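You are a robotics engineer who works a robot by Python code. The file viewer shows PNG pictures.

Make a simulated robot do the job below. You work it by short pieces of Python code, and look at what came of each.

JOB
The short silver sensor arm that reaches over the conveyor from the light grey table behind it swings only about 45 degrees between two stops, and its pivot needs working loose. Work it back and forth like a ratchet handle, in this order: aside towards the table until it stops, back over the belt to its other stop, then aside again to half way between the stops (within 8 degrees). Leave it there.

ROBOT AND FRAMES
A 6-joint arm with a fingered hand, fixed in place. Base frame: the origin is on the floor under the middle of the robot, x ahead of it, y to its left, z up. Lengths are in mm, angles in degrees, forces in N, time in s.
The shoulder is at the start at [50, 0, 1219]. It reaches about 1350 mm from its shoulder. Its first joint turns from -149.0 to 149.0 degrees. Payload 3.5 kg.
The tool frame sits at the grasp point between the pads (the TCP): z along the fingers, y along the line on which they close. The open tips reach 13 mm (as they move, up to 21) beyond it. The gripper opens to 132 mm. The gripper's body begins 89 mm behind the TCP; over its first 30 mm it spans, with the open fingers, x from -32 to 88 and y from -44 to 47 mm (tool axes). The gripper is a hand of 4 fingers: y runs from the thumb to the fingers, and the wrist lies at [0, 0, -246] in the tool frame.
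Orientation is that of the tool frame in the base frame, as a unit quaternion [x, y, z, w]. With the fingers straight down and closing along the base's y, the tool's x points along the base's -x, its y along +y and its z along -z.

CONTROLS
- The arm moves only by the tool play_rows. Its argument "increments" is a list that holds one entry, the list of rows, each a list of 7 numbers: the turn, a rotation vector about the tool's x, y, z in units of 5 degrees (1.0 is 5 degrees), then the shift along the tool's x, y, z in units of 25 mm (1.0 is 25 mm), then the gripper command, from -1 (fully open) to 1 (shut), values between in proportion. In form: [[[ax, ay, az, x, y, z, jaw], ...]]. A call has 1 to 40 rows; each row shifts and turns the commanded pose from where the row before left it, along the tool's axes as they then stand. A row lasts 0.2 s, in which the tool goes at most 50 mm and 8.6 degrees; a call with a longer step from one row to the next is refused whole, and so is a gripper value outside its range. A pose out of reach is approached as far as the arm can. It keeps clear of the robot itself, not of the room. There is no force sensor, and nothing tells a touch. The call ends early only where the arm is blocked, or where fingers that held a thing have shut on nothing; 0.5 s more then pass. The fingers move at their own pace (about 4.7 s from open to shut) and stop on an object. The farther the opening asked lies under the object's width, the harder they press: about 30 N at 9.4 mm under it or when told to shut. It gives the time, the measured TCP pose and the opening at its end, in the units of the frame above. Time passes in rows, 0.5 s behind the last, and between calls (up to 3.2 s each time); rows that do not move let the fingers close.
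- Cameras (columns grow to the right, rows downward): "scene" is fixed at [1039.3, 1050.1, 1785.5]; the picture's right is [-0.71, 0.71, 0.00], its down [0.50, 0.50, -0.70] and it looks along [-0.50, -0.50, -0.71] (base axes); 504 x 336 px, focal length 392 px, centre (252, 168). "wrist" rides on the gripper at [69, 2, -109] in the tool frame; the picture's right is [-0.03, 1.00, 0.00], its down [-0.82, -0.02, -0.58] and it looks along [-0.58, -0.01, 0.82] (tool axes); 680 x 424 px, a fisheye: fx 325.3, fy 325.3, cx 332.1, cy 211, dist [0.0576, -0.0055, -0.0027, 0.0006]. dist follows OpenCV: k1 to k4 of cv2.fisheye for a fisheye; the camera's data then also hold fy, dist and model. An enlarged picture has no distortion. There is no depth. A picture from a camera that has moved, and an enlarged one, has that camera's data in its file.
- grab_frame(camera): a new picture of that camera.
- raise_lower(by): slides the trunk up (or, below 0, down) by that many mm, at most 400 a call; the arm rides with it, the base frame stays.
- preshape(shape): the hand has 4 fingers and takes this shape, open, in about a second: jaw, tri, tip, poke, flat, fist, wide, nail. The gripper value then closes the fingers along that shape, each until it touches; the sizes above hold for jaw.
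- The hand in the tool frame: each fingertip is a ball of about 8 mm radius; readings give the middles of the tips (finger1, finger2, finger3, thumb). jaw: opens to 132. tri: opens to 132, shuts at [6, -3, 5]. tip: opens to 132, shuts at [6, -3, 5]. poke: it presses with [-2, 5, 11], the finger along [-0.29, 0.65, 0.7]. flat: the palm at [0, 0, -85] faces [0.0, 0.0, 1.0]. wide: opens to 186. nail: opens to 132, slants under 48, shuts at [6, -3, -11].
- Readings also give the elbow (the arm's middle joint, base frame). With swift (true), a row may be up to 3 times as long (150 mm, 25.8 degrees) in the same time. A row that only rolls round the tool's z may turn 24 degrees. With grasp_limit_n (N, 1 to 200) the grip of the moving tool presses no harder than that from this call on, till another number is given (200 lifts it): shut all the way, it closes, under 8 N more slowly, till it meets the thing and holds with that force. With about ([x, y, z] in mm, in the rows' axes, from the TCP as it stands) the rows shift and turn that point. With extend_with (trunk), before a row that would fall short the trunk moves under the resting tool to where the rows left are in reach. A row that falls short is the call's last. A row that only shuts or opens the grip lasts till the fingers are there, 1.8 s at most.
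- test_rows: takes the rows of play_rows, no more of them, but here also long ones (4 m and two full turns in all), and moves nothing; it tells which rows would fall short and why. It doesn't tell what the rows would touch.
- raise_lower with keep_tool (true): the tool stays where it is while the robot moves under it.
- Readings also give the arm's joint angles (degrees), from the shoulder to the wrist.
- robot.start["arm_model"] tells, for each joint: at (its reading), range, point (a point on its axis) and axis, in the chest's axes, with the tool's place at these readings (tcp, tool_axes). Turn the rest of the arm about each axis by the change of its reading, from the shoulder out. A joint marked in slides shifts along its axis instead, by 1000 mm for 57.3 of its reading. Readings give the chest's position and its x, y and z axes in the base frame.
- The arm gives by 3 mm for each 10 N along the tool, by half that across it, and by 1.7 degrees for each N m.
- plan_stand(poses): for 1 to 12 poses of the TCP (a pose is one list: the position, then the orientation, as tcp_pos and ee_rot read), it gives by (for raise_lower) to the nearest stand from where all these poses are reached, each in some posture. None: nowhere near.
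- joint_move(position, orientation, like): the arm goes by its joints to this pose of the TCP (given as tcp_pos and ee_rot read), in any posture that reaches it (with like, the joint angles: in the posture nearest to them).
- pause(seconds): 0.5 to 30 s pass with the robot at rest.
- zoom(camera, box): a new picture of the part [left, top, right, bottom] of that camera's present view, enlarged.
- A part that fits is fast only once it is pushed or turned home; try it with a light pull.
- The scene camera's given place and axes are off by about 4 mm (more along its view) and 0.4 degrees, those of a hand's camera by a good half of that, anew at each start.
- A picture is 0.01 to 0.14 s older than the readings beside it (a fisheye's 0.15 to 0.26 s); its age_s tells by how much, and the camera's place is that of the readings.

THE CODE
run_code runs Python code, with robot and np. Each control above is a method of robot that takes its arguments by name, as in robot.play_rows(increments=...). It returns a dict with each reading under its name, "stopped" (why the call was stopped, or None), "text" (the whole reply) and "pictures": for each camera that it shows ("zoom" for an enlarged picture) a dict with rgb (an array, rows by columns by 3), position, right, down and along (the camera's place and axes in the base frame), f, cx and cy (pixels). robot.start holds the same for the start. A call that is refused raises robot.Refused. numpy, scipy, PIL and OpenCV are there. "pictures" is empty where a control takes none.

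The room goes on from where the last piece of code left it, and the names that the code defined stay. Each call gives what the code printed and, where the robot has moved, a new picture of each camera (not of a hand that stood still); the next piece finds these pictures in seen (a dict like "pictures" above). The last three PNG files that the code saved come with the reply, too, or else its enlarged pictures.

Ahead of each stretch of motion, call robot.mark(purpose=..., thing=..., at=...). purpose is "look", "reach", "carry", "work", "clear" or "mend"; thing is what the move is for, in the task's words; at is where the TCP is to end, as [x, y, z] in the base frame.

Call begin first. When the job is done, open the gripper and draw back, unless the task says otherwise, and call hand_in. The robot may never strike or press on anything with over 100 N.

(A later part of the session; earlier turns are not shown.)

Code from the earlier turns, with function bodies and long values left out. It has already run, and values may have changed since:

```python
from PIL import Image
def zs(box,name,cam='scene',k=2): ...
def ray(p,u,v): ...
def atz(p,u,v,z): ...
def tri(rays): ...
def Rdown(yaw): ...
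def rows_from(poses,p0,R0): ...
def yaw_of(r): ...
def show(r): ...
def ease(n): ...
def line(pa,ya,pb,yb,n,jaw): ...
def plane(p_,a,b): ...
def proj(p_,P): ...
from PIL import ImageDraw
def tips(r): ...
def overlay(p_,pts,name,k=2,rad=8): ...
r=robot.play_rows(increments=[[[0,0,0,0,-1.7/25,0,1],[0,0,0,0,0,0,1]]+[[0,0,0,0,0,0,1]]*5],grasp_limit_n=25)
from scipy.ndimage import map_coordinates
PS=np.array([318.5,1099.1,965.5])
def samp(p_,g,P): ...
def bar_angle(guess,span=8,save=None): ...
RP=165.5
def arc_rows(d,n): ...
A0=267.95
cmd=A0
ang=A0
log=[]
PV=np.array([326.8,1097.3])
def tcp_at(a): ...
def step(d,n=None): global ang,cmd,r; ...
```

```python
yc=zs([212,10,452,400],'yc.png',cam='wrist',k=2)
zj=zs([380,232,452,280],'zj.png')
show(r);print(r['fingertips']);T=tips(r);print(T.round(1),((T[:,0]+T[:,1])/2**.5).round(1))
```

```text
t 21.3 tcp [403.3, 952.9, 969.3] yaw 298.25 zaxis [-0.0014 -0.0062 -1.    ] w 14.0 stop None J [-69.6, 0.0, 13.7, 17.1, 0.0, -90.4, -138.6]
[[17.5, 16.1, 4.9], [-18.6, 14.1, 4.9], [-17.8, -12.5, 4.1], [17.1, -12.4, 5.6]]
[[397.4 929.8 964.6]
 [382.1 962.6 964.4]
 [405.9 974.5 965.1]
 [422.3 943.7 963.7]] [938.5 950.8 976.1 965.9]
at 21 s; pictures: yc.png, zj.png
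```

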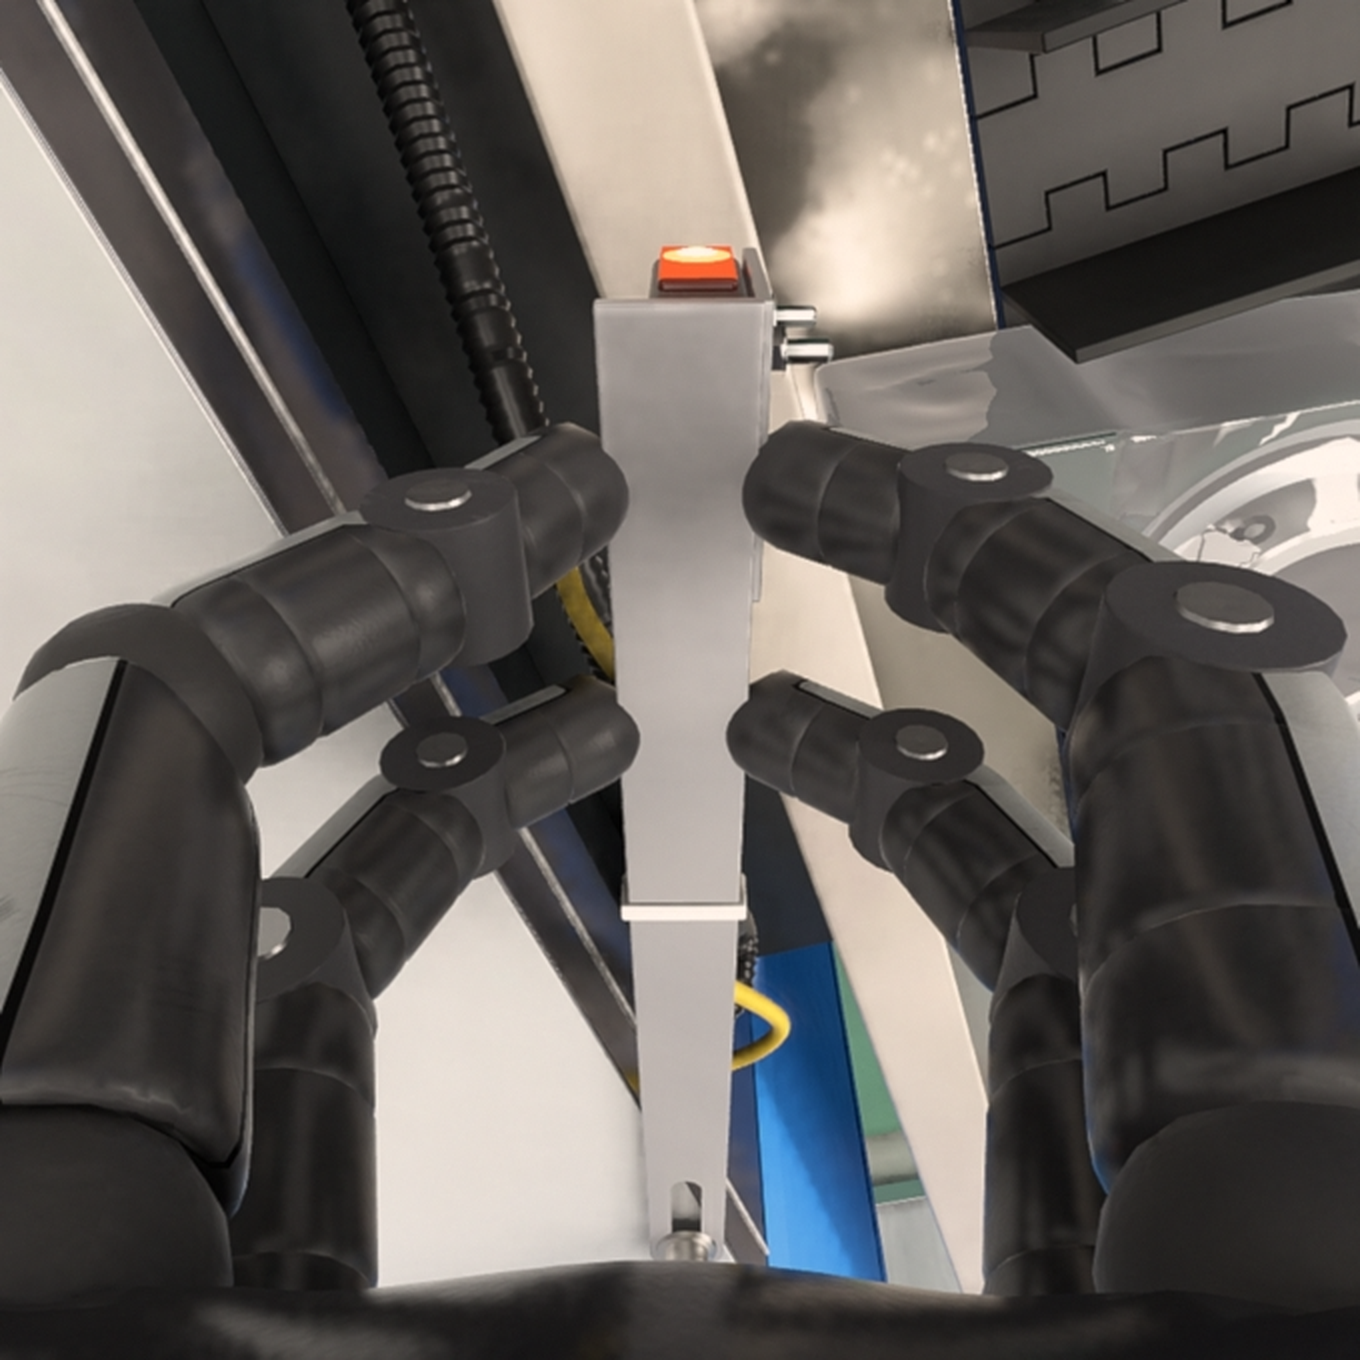

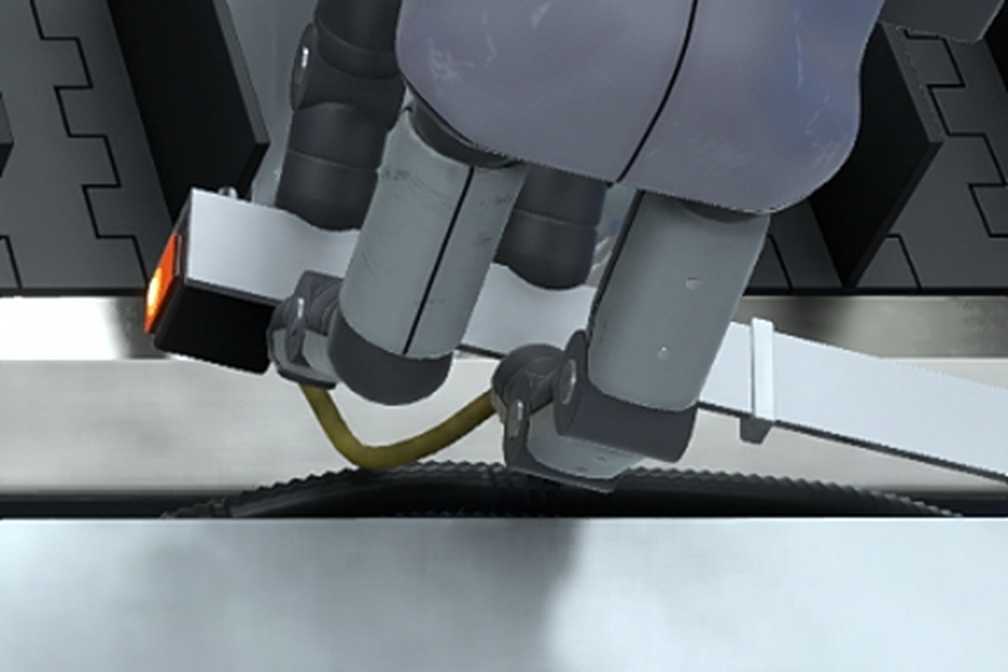

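```python
for d in [2,2]:
    adv=step(d)
    if r['stopped'] or adv<d-0.8 or r['grip_width']<10: break
yd=zs([212,10,452,400],'yd.png',cam='wrist',k=2)
zk=zs([380,240,452,288],'zk.png')
T=tips(r);print(T.round(1),((T[:,0]+T[:,1])/2**.5).round(1))
```

```text
t 21.8 cmd 299.9 bar 299.35 [299.95 299.3 ] lag 0.60 yaw 300.3 tcpang 300.0 rad 164.8 z 968.7 w 14.1 tipsy [16.1, 14.1, -12.5, -12.4] None
t 22.3 cmd 301.9 bar 301.10 [301.75 301.05] lag 0.85 yaw 302.2 tcpang 302.1 rad 165.7 z 970.0 w 14.0 tipsy [16.1, 14.1, -12.5, -12.4] None
[[410.5 933.5 965.1]
 [393.  965.1 965. ]
 [415.9 978.6 965.9]
 [434.4 949.  964.5]] [950.4 960.3 986.1 978.2]
at 22 s; pictures: scene, wrist, yd.png, zk.png
```

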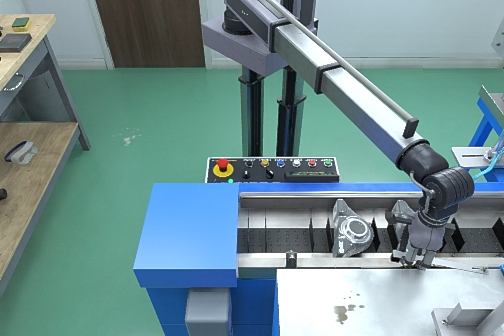

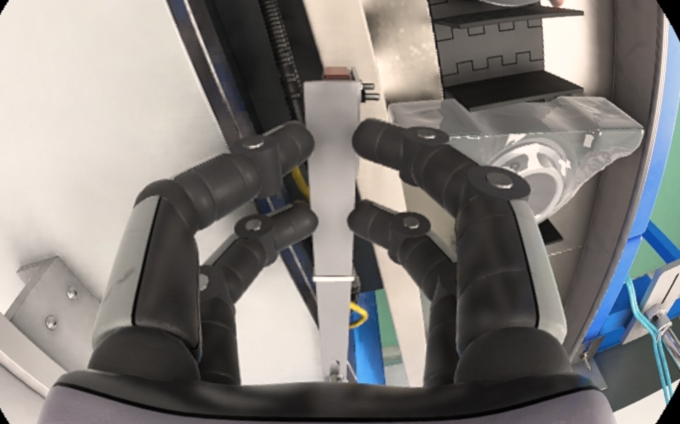

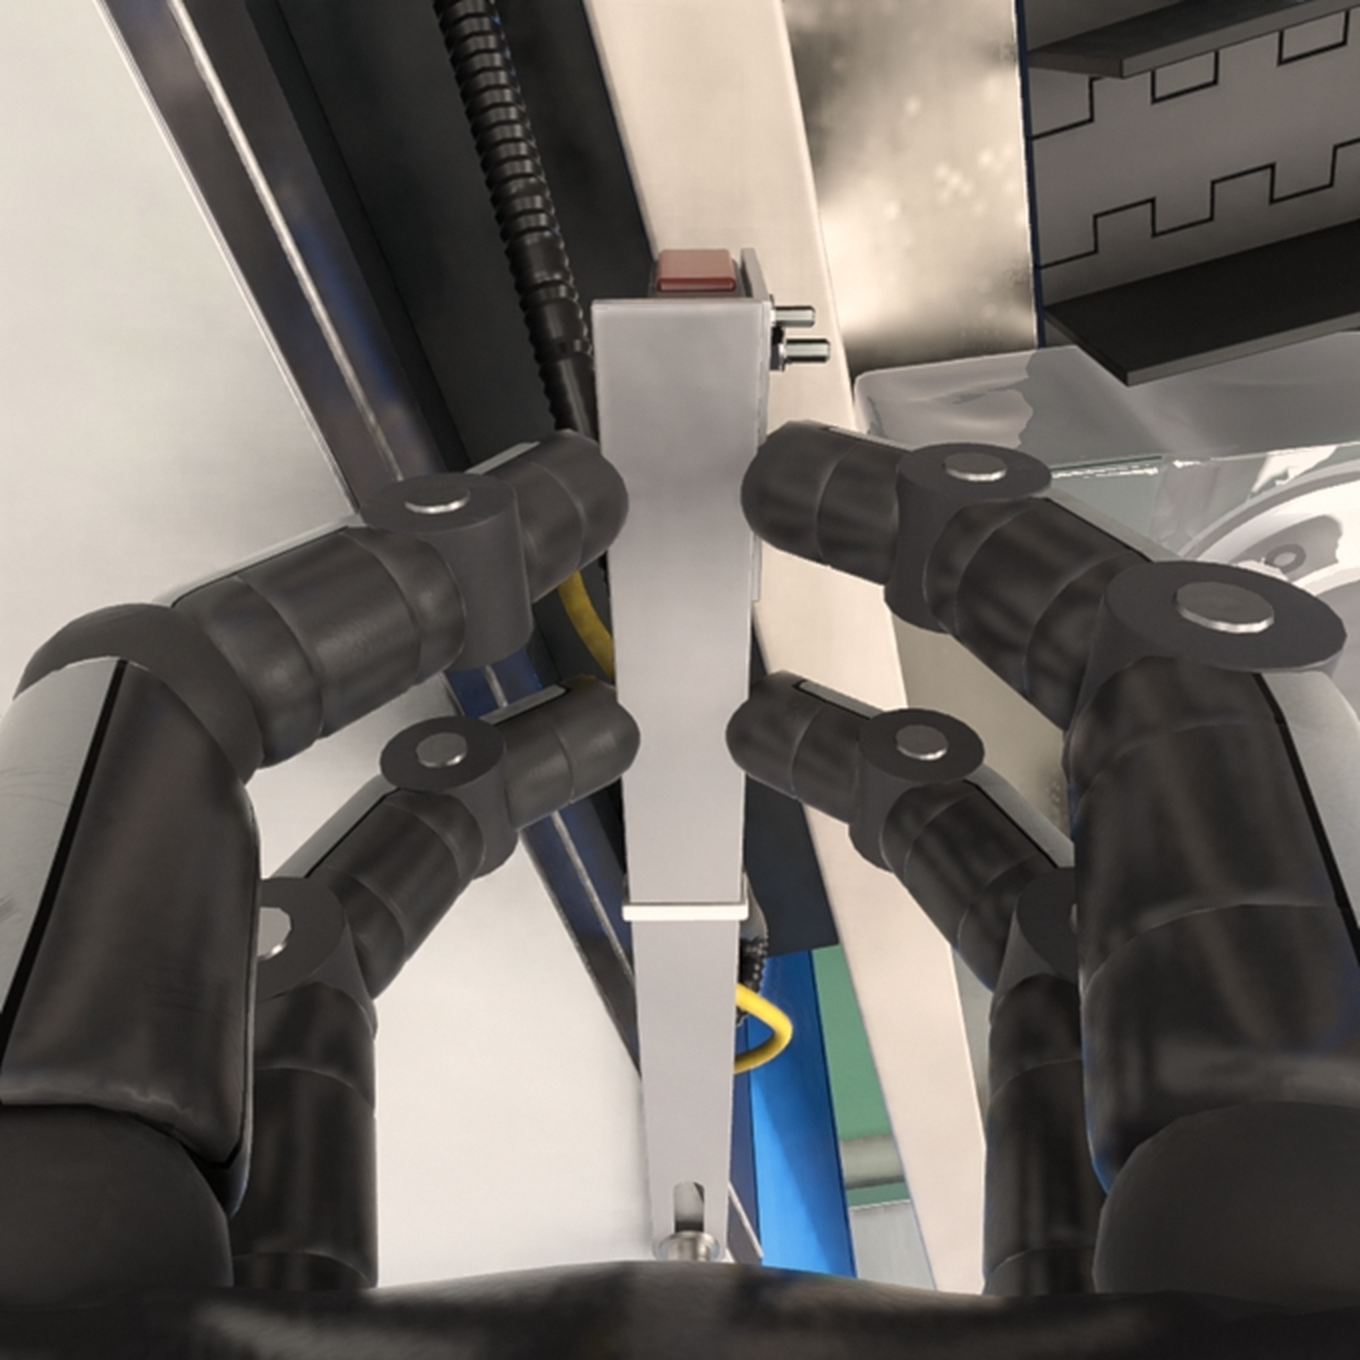

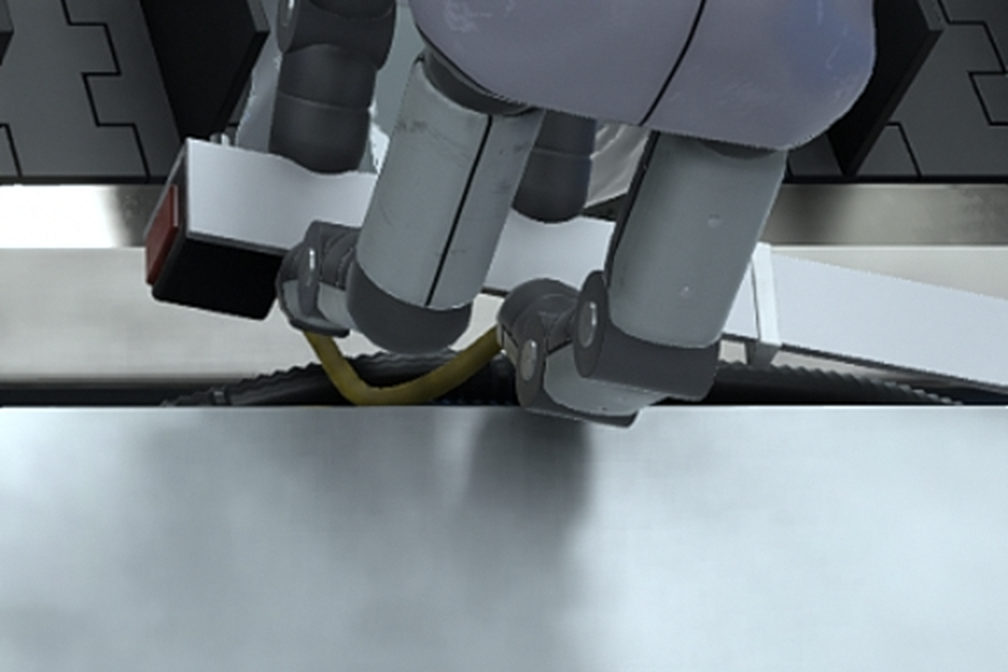

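```python
K,e=tri([ray(yd,220,374),ray(zk,264,179)]);print('knuckle3 pin',K.round(1),e,(K[0]+K[1])/2**.5)
K4,e=tri([ray(yd,218,250),ray(zk,312/2,262/2)]);print('knuckle thumb pin',K4.round(1),e,(K4[0]+K4[1])/2**.5)
for nm,a,b in (('tipA',(592,306),(186,232)),('tipB',(768,303),(189,140)),('tieA',(622,914),(767,343))):
    P,e=tri([ray(yd,a[0]/2,a[1]/2),ray(zk,b[0]/2,b[1]/2)]);print(nm,P.round(1),e,(P[0]+P[1])/2**.5)
for z in (960,963,966,969):
    a=atz(zk,400,203,z);c=atz(yd,300,505,z);d=atz(yd,150,200,z)
    print(z,[round((p[0]+p[1])/2**.5,1) for p in (a,c,d)])
print('knuckle radius',62/2/yd['f']*((K-yd['position'])@yd['along']))
ye=zs([250,170,370,300],'ye.png',cam='wrist',k=2)
```

```text
knuckle3 pin [432.8 981.  980.9] [4.7, 4.7] 999.7198008066551
knuckle thumb pin [446.8 946.3 989.2] [4.8, 4.8] 985.0765808465713
tipA [442.4 926.  972.3] [3.8, 3.8] 967.5946270201284
tipB [427.  916.5 973.6] [4.2, 4.2] 950.0415135065513
tieA [ 391.2 1008.3  967. ] [4.3, 4.3] 989.6100331967968
960 [np.float64(994.3), np.float64(1004.0), np.float64(1005.6)]
963 [np.float64(996.1), np.float64(1002.7), np.float64(1004.2)]
966 [np.float64(997.8), np.float64(1001.4), np.float64(1002.9)]
969 [np.float64(999.6), np.float64(1000.1), np.float64(1001.5)]
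knuckle radius 7.975494243635403
at 22 s; pictures: ye.png
```

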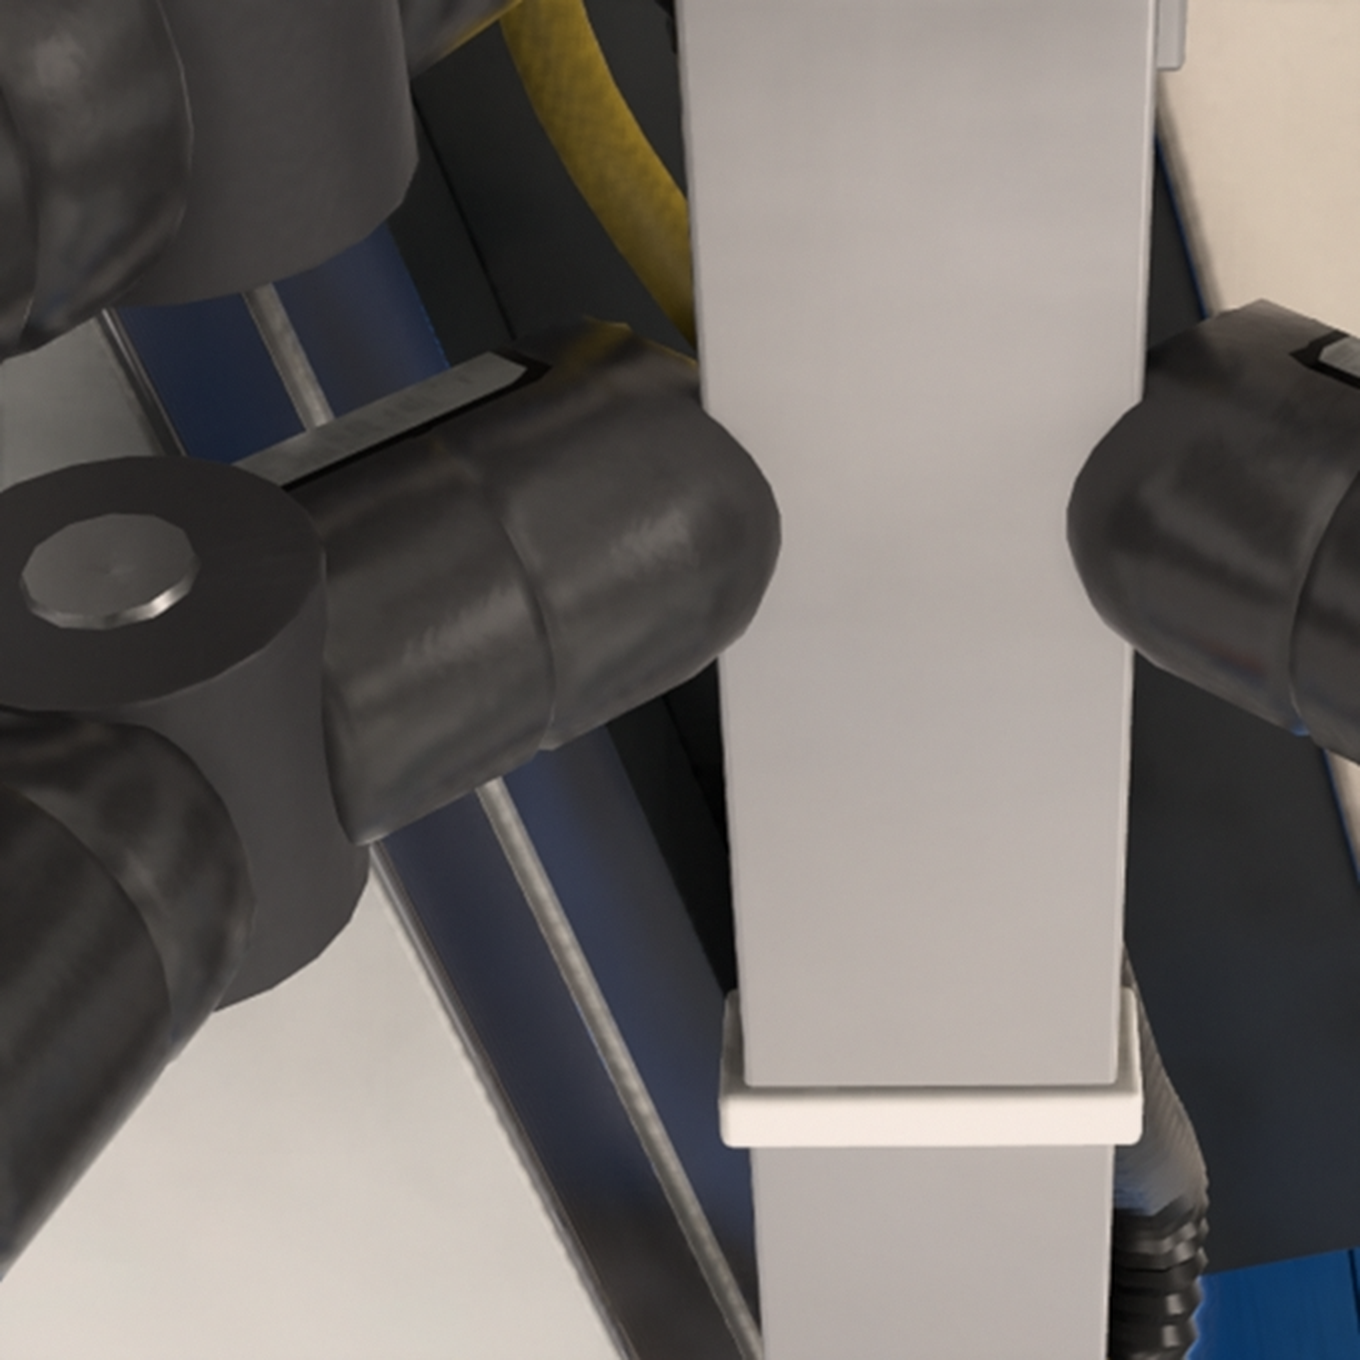

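```python
for d in [1.5,1.5]:
    adv=step(d)
    if r['stopped'] or adv<d-0.8 or r['grip_width']<10: break
yf=zs([212,10,452,400],'yf.png',cam='wrist',k=2)
zl=zs([380,240,452,288],'zl.png')
show(r);print(r['fingertips'],bar_angle(cmd))
T=tips(r);print(T.round(1),((T[:,0]+T[:,1])/2**.5).round(1))
```

```text
t 22.8 cmd 303.4 bar 302.75 [303.4 302.7] lag 0.70 yaw 303.6 tcpang 303.3 rad 165.4 z 969.7 w 14.0 tipsy [16.1, 14.1, -12.5, -12.4] None
t 23.3 cmd 304.9 bar 302.85 [303.5 302.8] lag 2.10 yaw 305.0 tcpang 303.9 rad 164.2 z 969.1 w 13.6 tipsy [16.8, 15.1, -12.5, -11.4] None
t 23.3 tcp [418.4, 961.0, 969.1] yaw 304.97 zaxis [-0.0063 -0.0035 -1.    ] w 13.6 stop None J [-68.9, 0.0, 14.0, 17.5, 0.3, -90.3, -146.0]
[[18.2, 16.8, 4.8], [-17.3, 15.1, 5.9], [-17.8, -12.5, 4.1], [18.0, -11.4, 4.8]] (302.85, array([303.5, 302.8]), array([ 5.7, 12.9]))
[[415.  936.4 964.4]
 [396.1 966.5 963.3]
 [418.4 982.7 964.9]
 [438.  952.8 964.2]] [955.6 963.5 990.8 983.4]
at 23 s; pictures: scene, wrist, yf.png, zl.png
```

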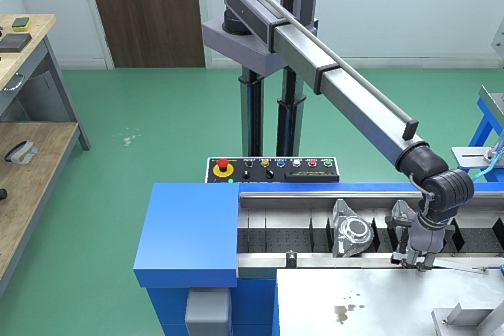

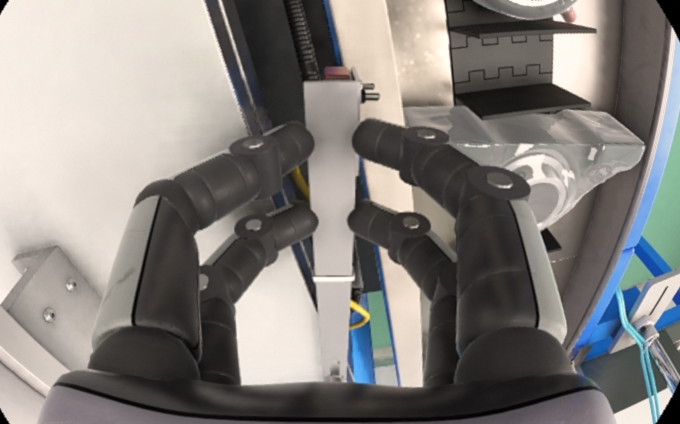

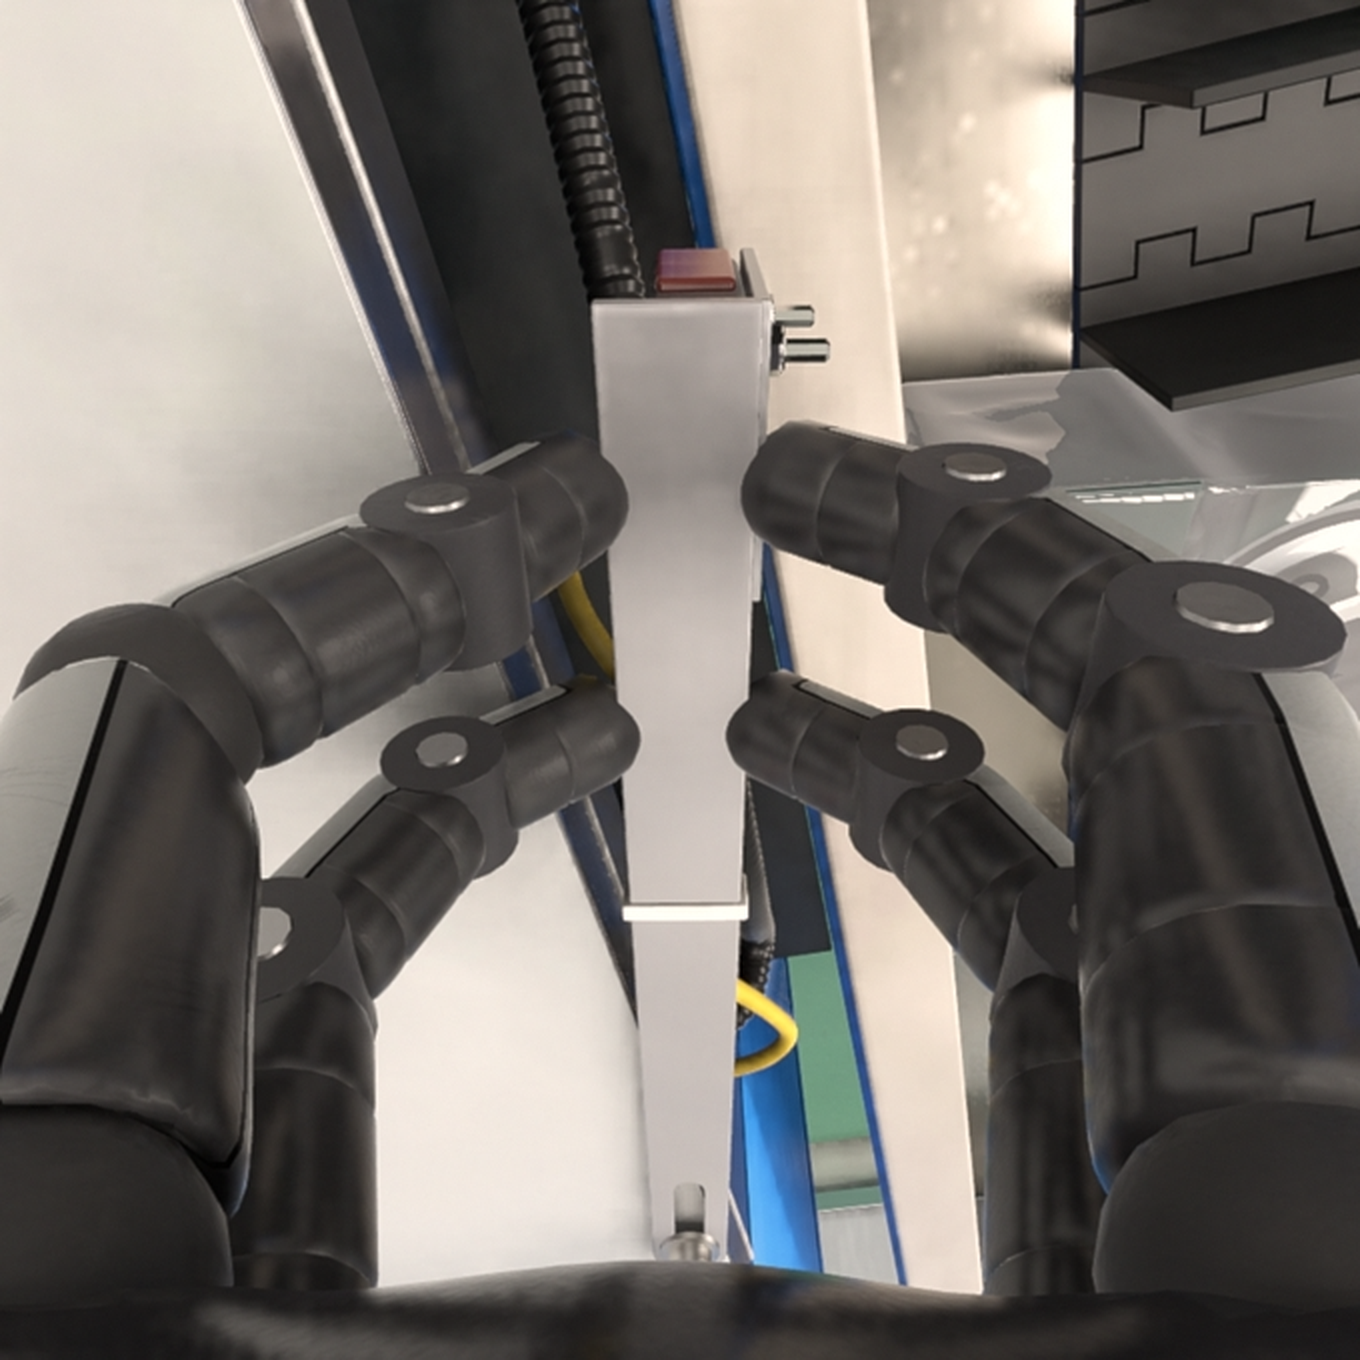

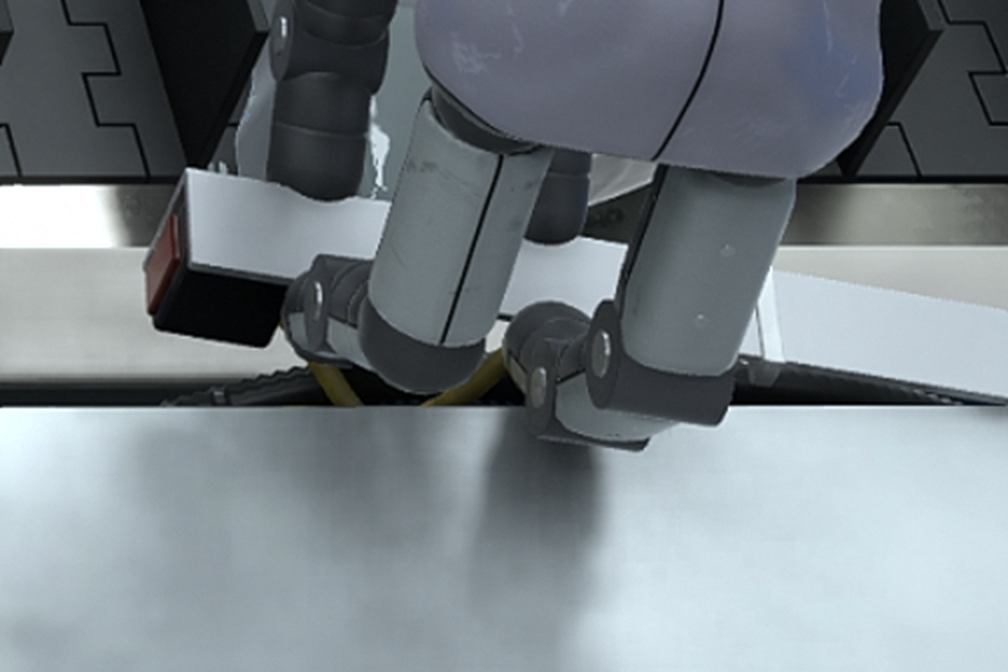

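```python
print(bar_angle(cmd))
yg=zs([212,10,452,400],'yg.png',cam='wrist',k=2)
yh=zs([250,170,370,300],'yh.png',cam='wrist',k=2)
zm=zs([380,240,452,288],'zm.png')
```

```text
(302.85, array([303.5, 302.8]), array([ 5.7, 12.9]))
at 23 s; pictures: yg.png, yh.png, zm.png
```

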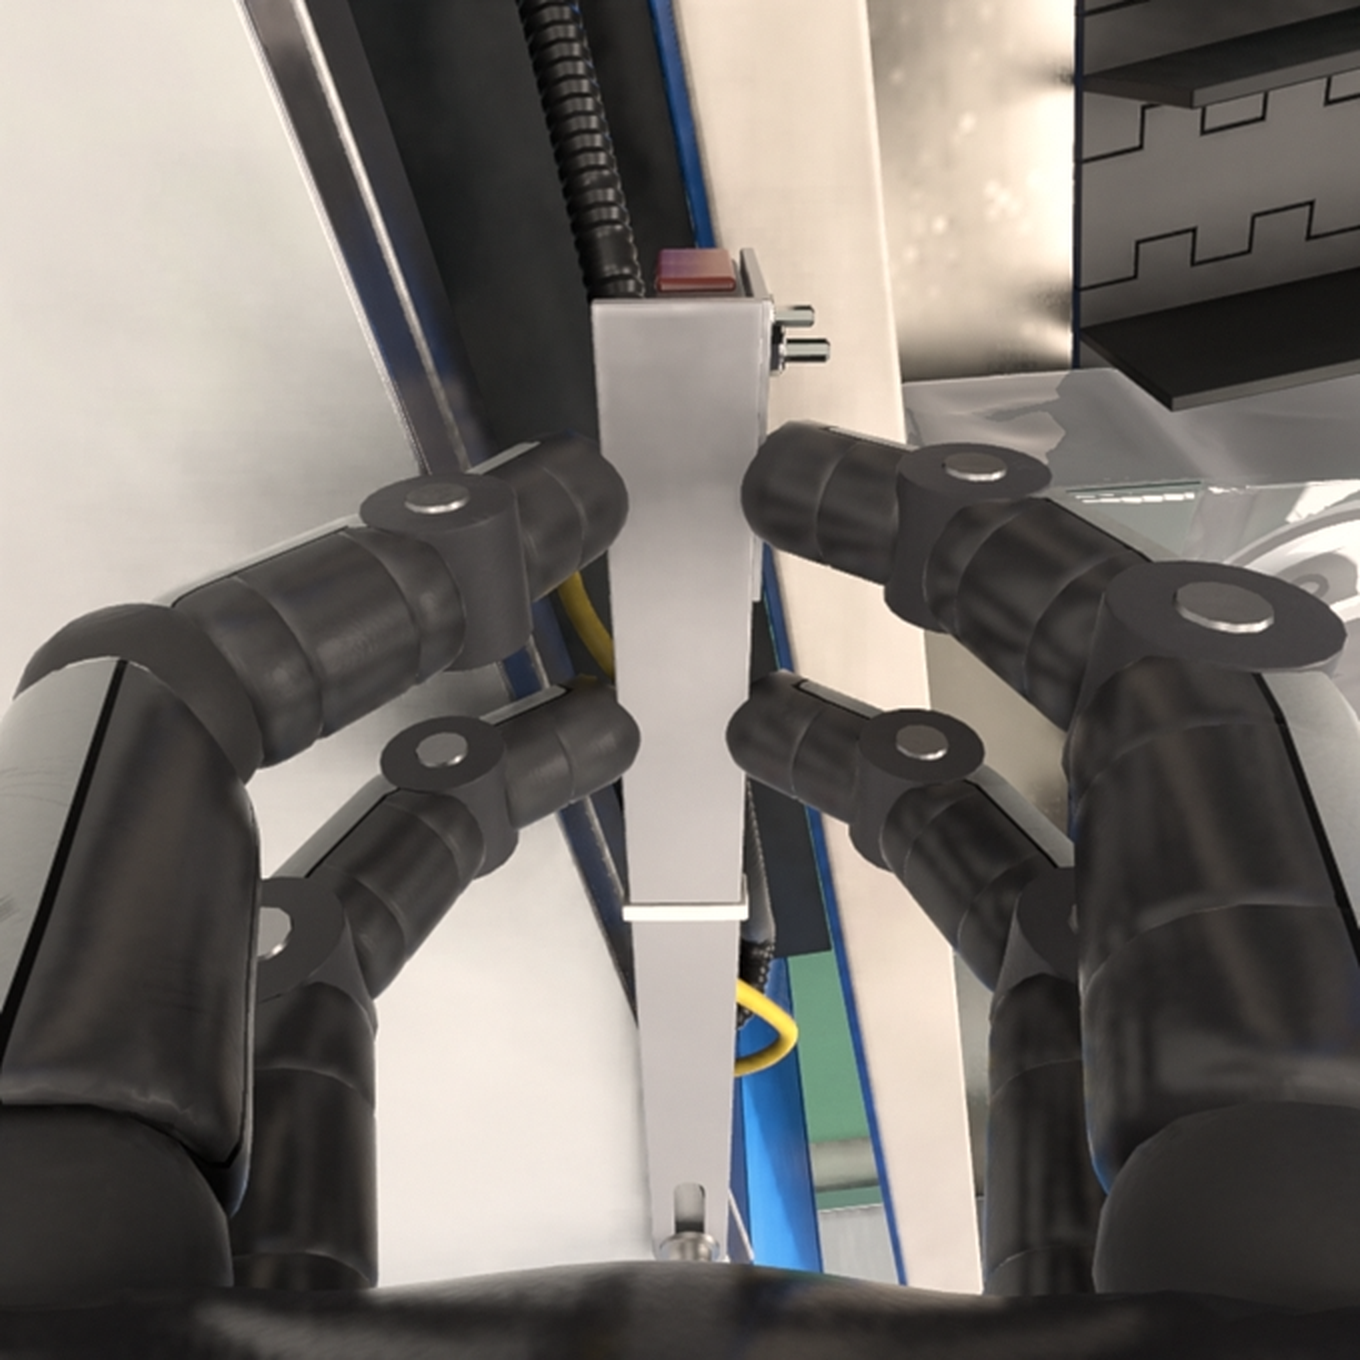

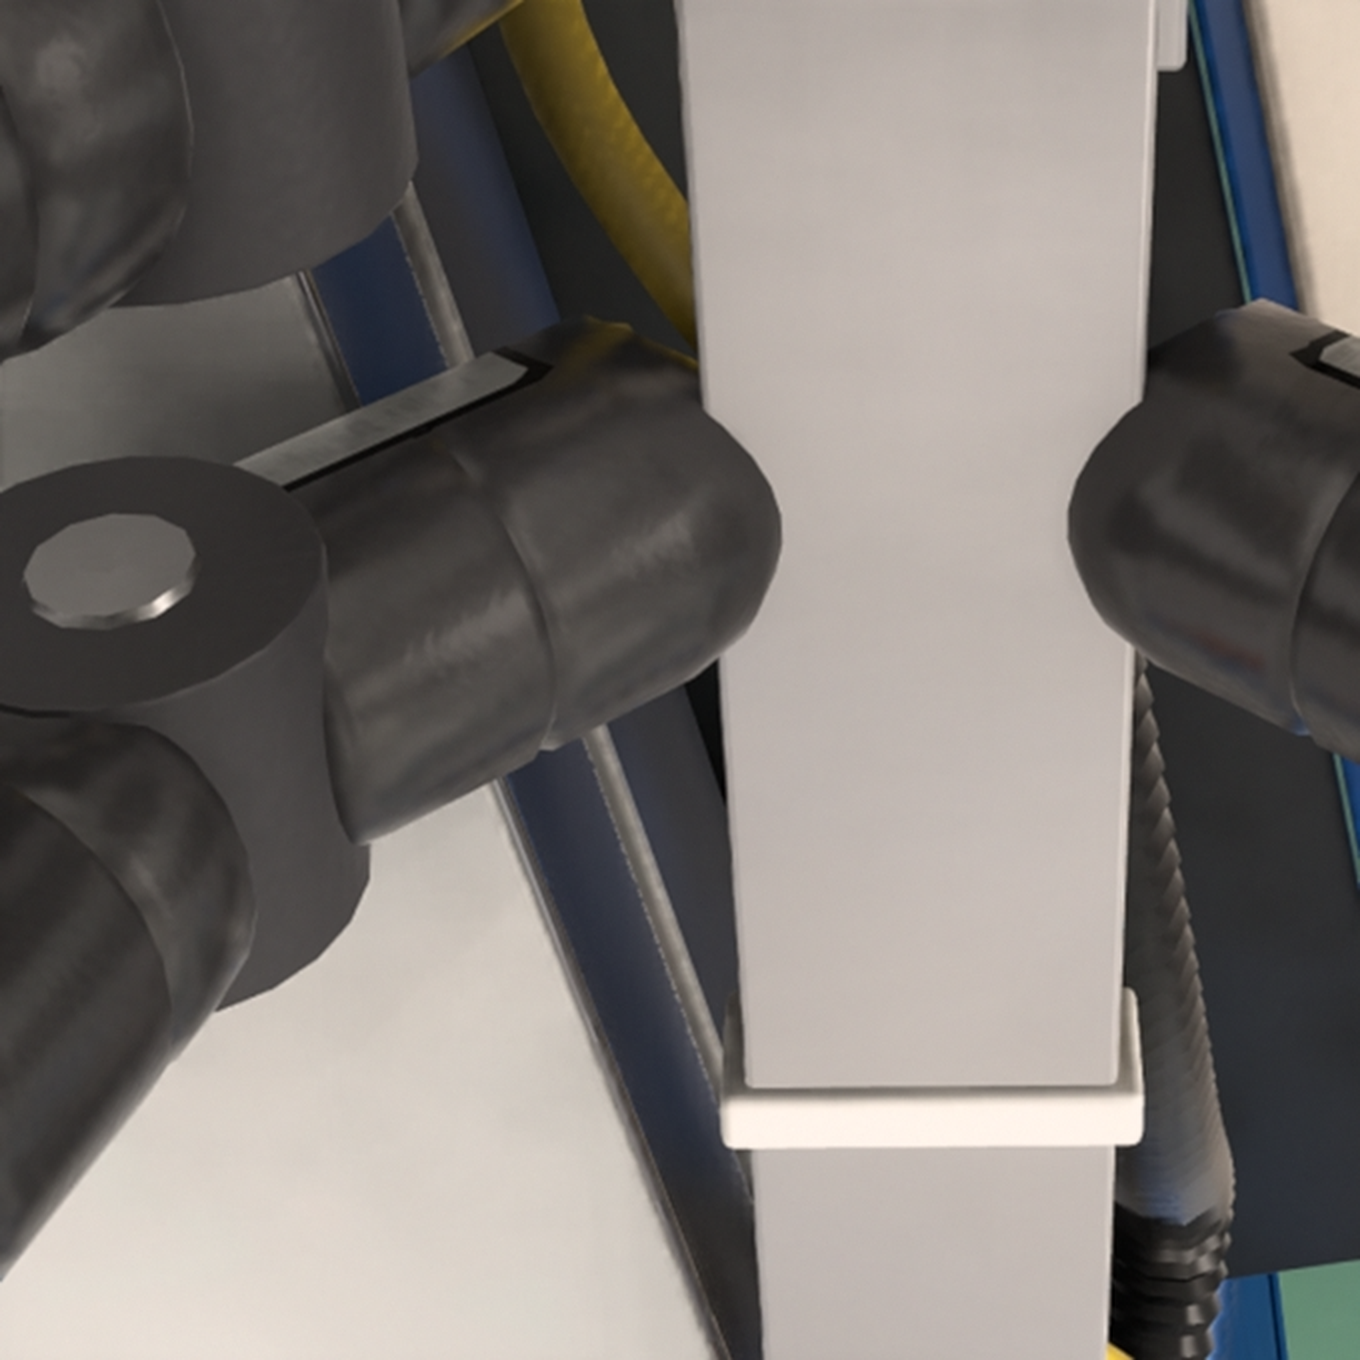

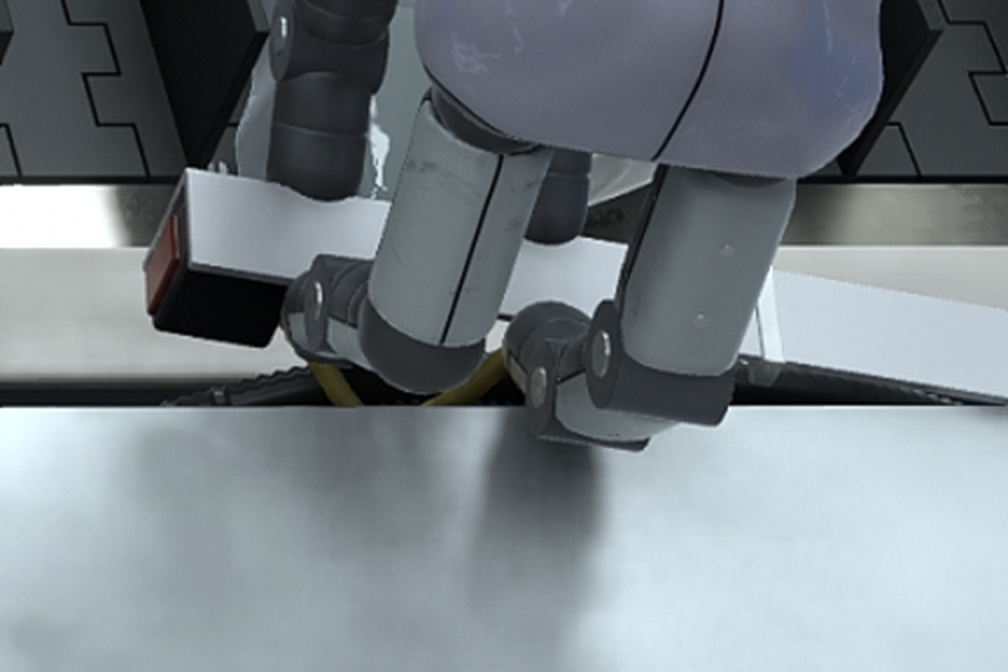

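```python
r=robot.pause(seconds=0.5);show(r);print(r['fingertips'],bar_angle(cmd))
yg=zs([212,10,452,400],'yg.png',cam='wrist',k=2)
yh=zs([250,170,370,300],'yh.png',cam='wrist',k=2)
```

```text
t 23.8 tcp [418.4, 960.9, 969.0] yaw 304.72 zaxis [-0.0063 -0.0035 -1.    ] w 13.6 stop None J [-68.9, 0.0, 14.0, 17.4, 0.4, -90.2, -145.9]
[[18.2, 16.8, 4.8], [-17.3, 15.1, 5.9], [-17.8, -12.5, 4.1], [18.0, -11.4, 4.8]] (302.85, array([303.5, 302.8]), array([ 5.7, 12.9]))
at 24 s; pictures: scene, wrist, yg.png, yh.png
```

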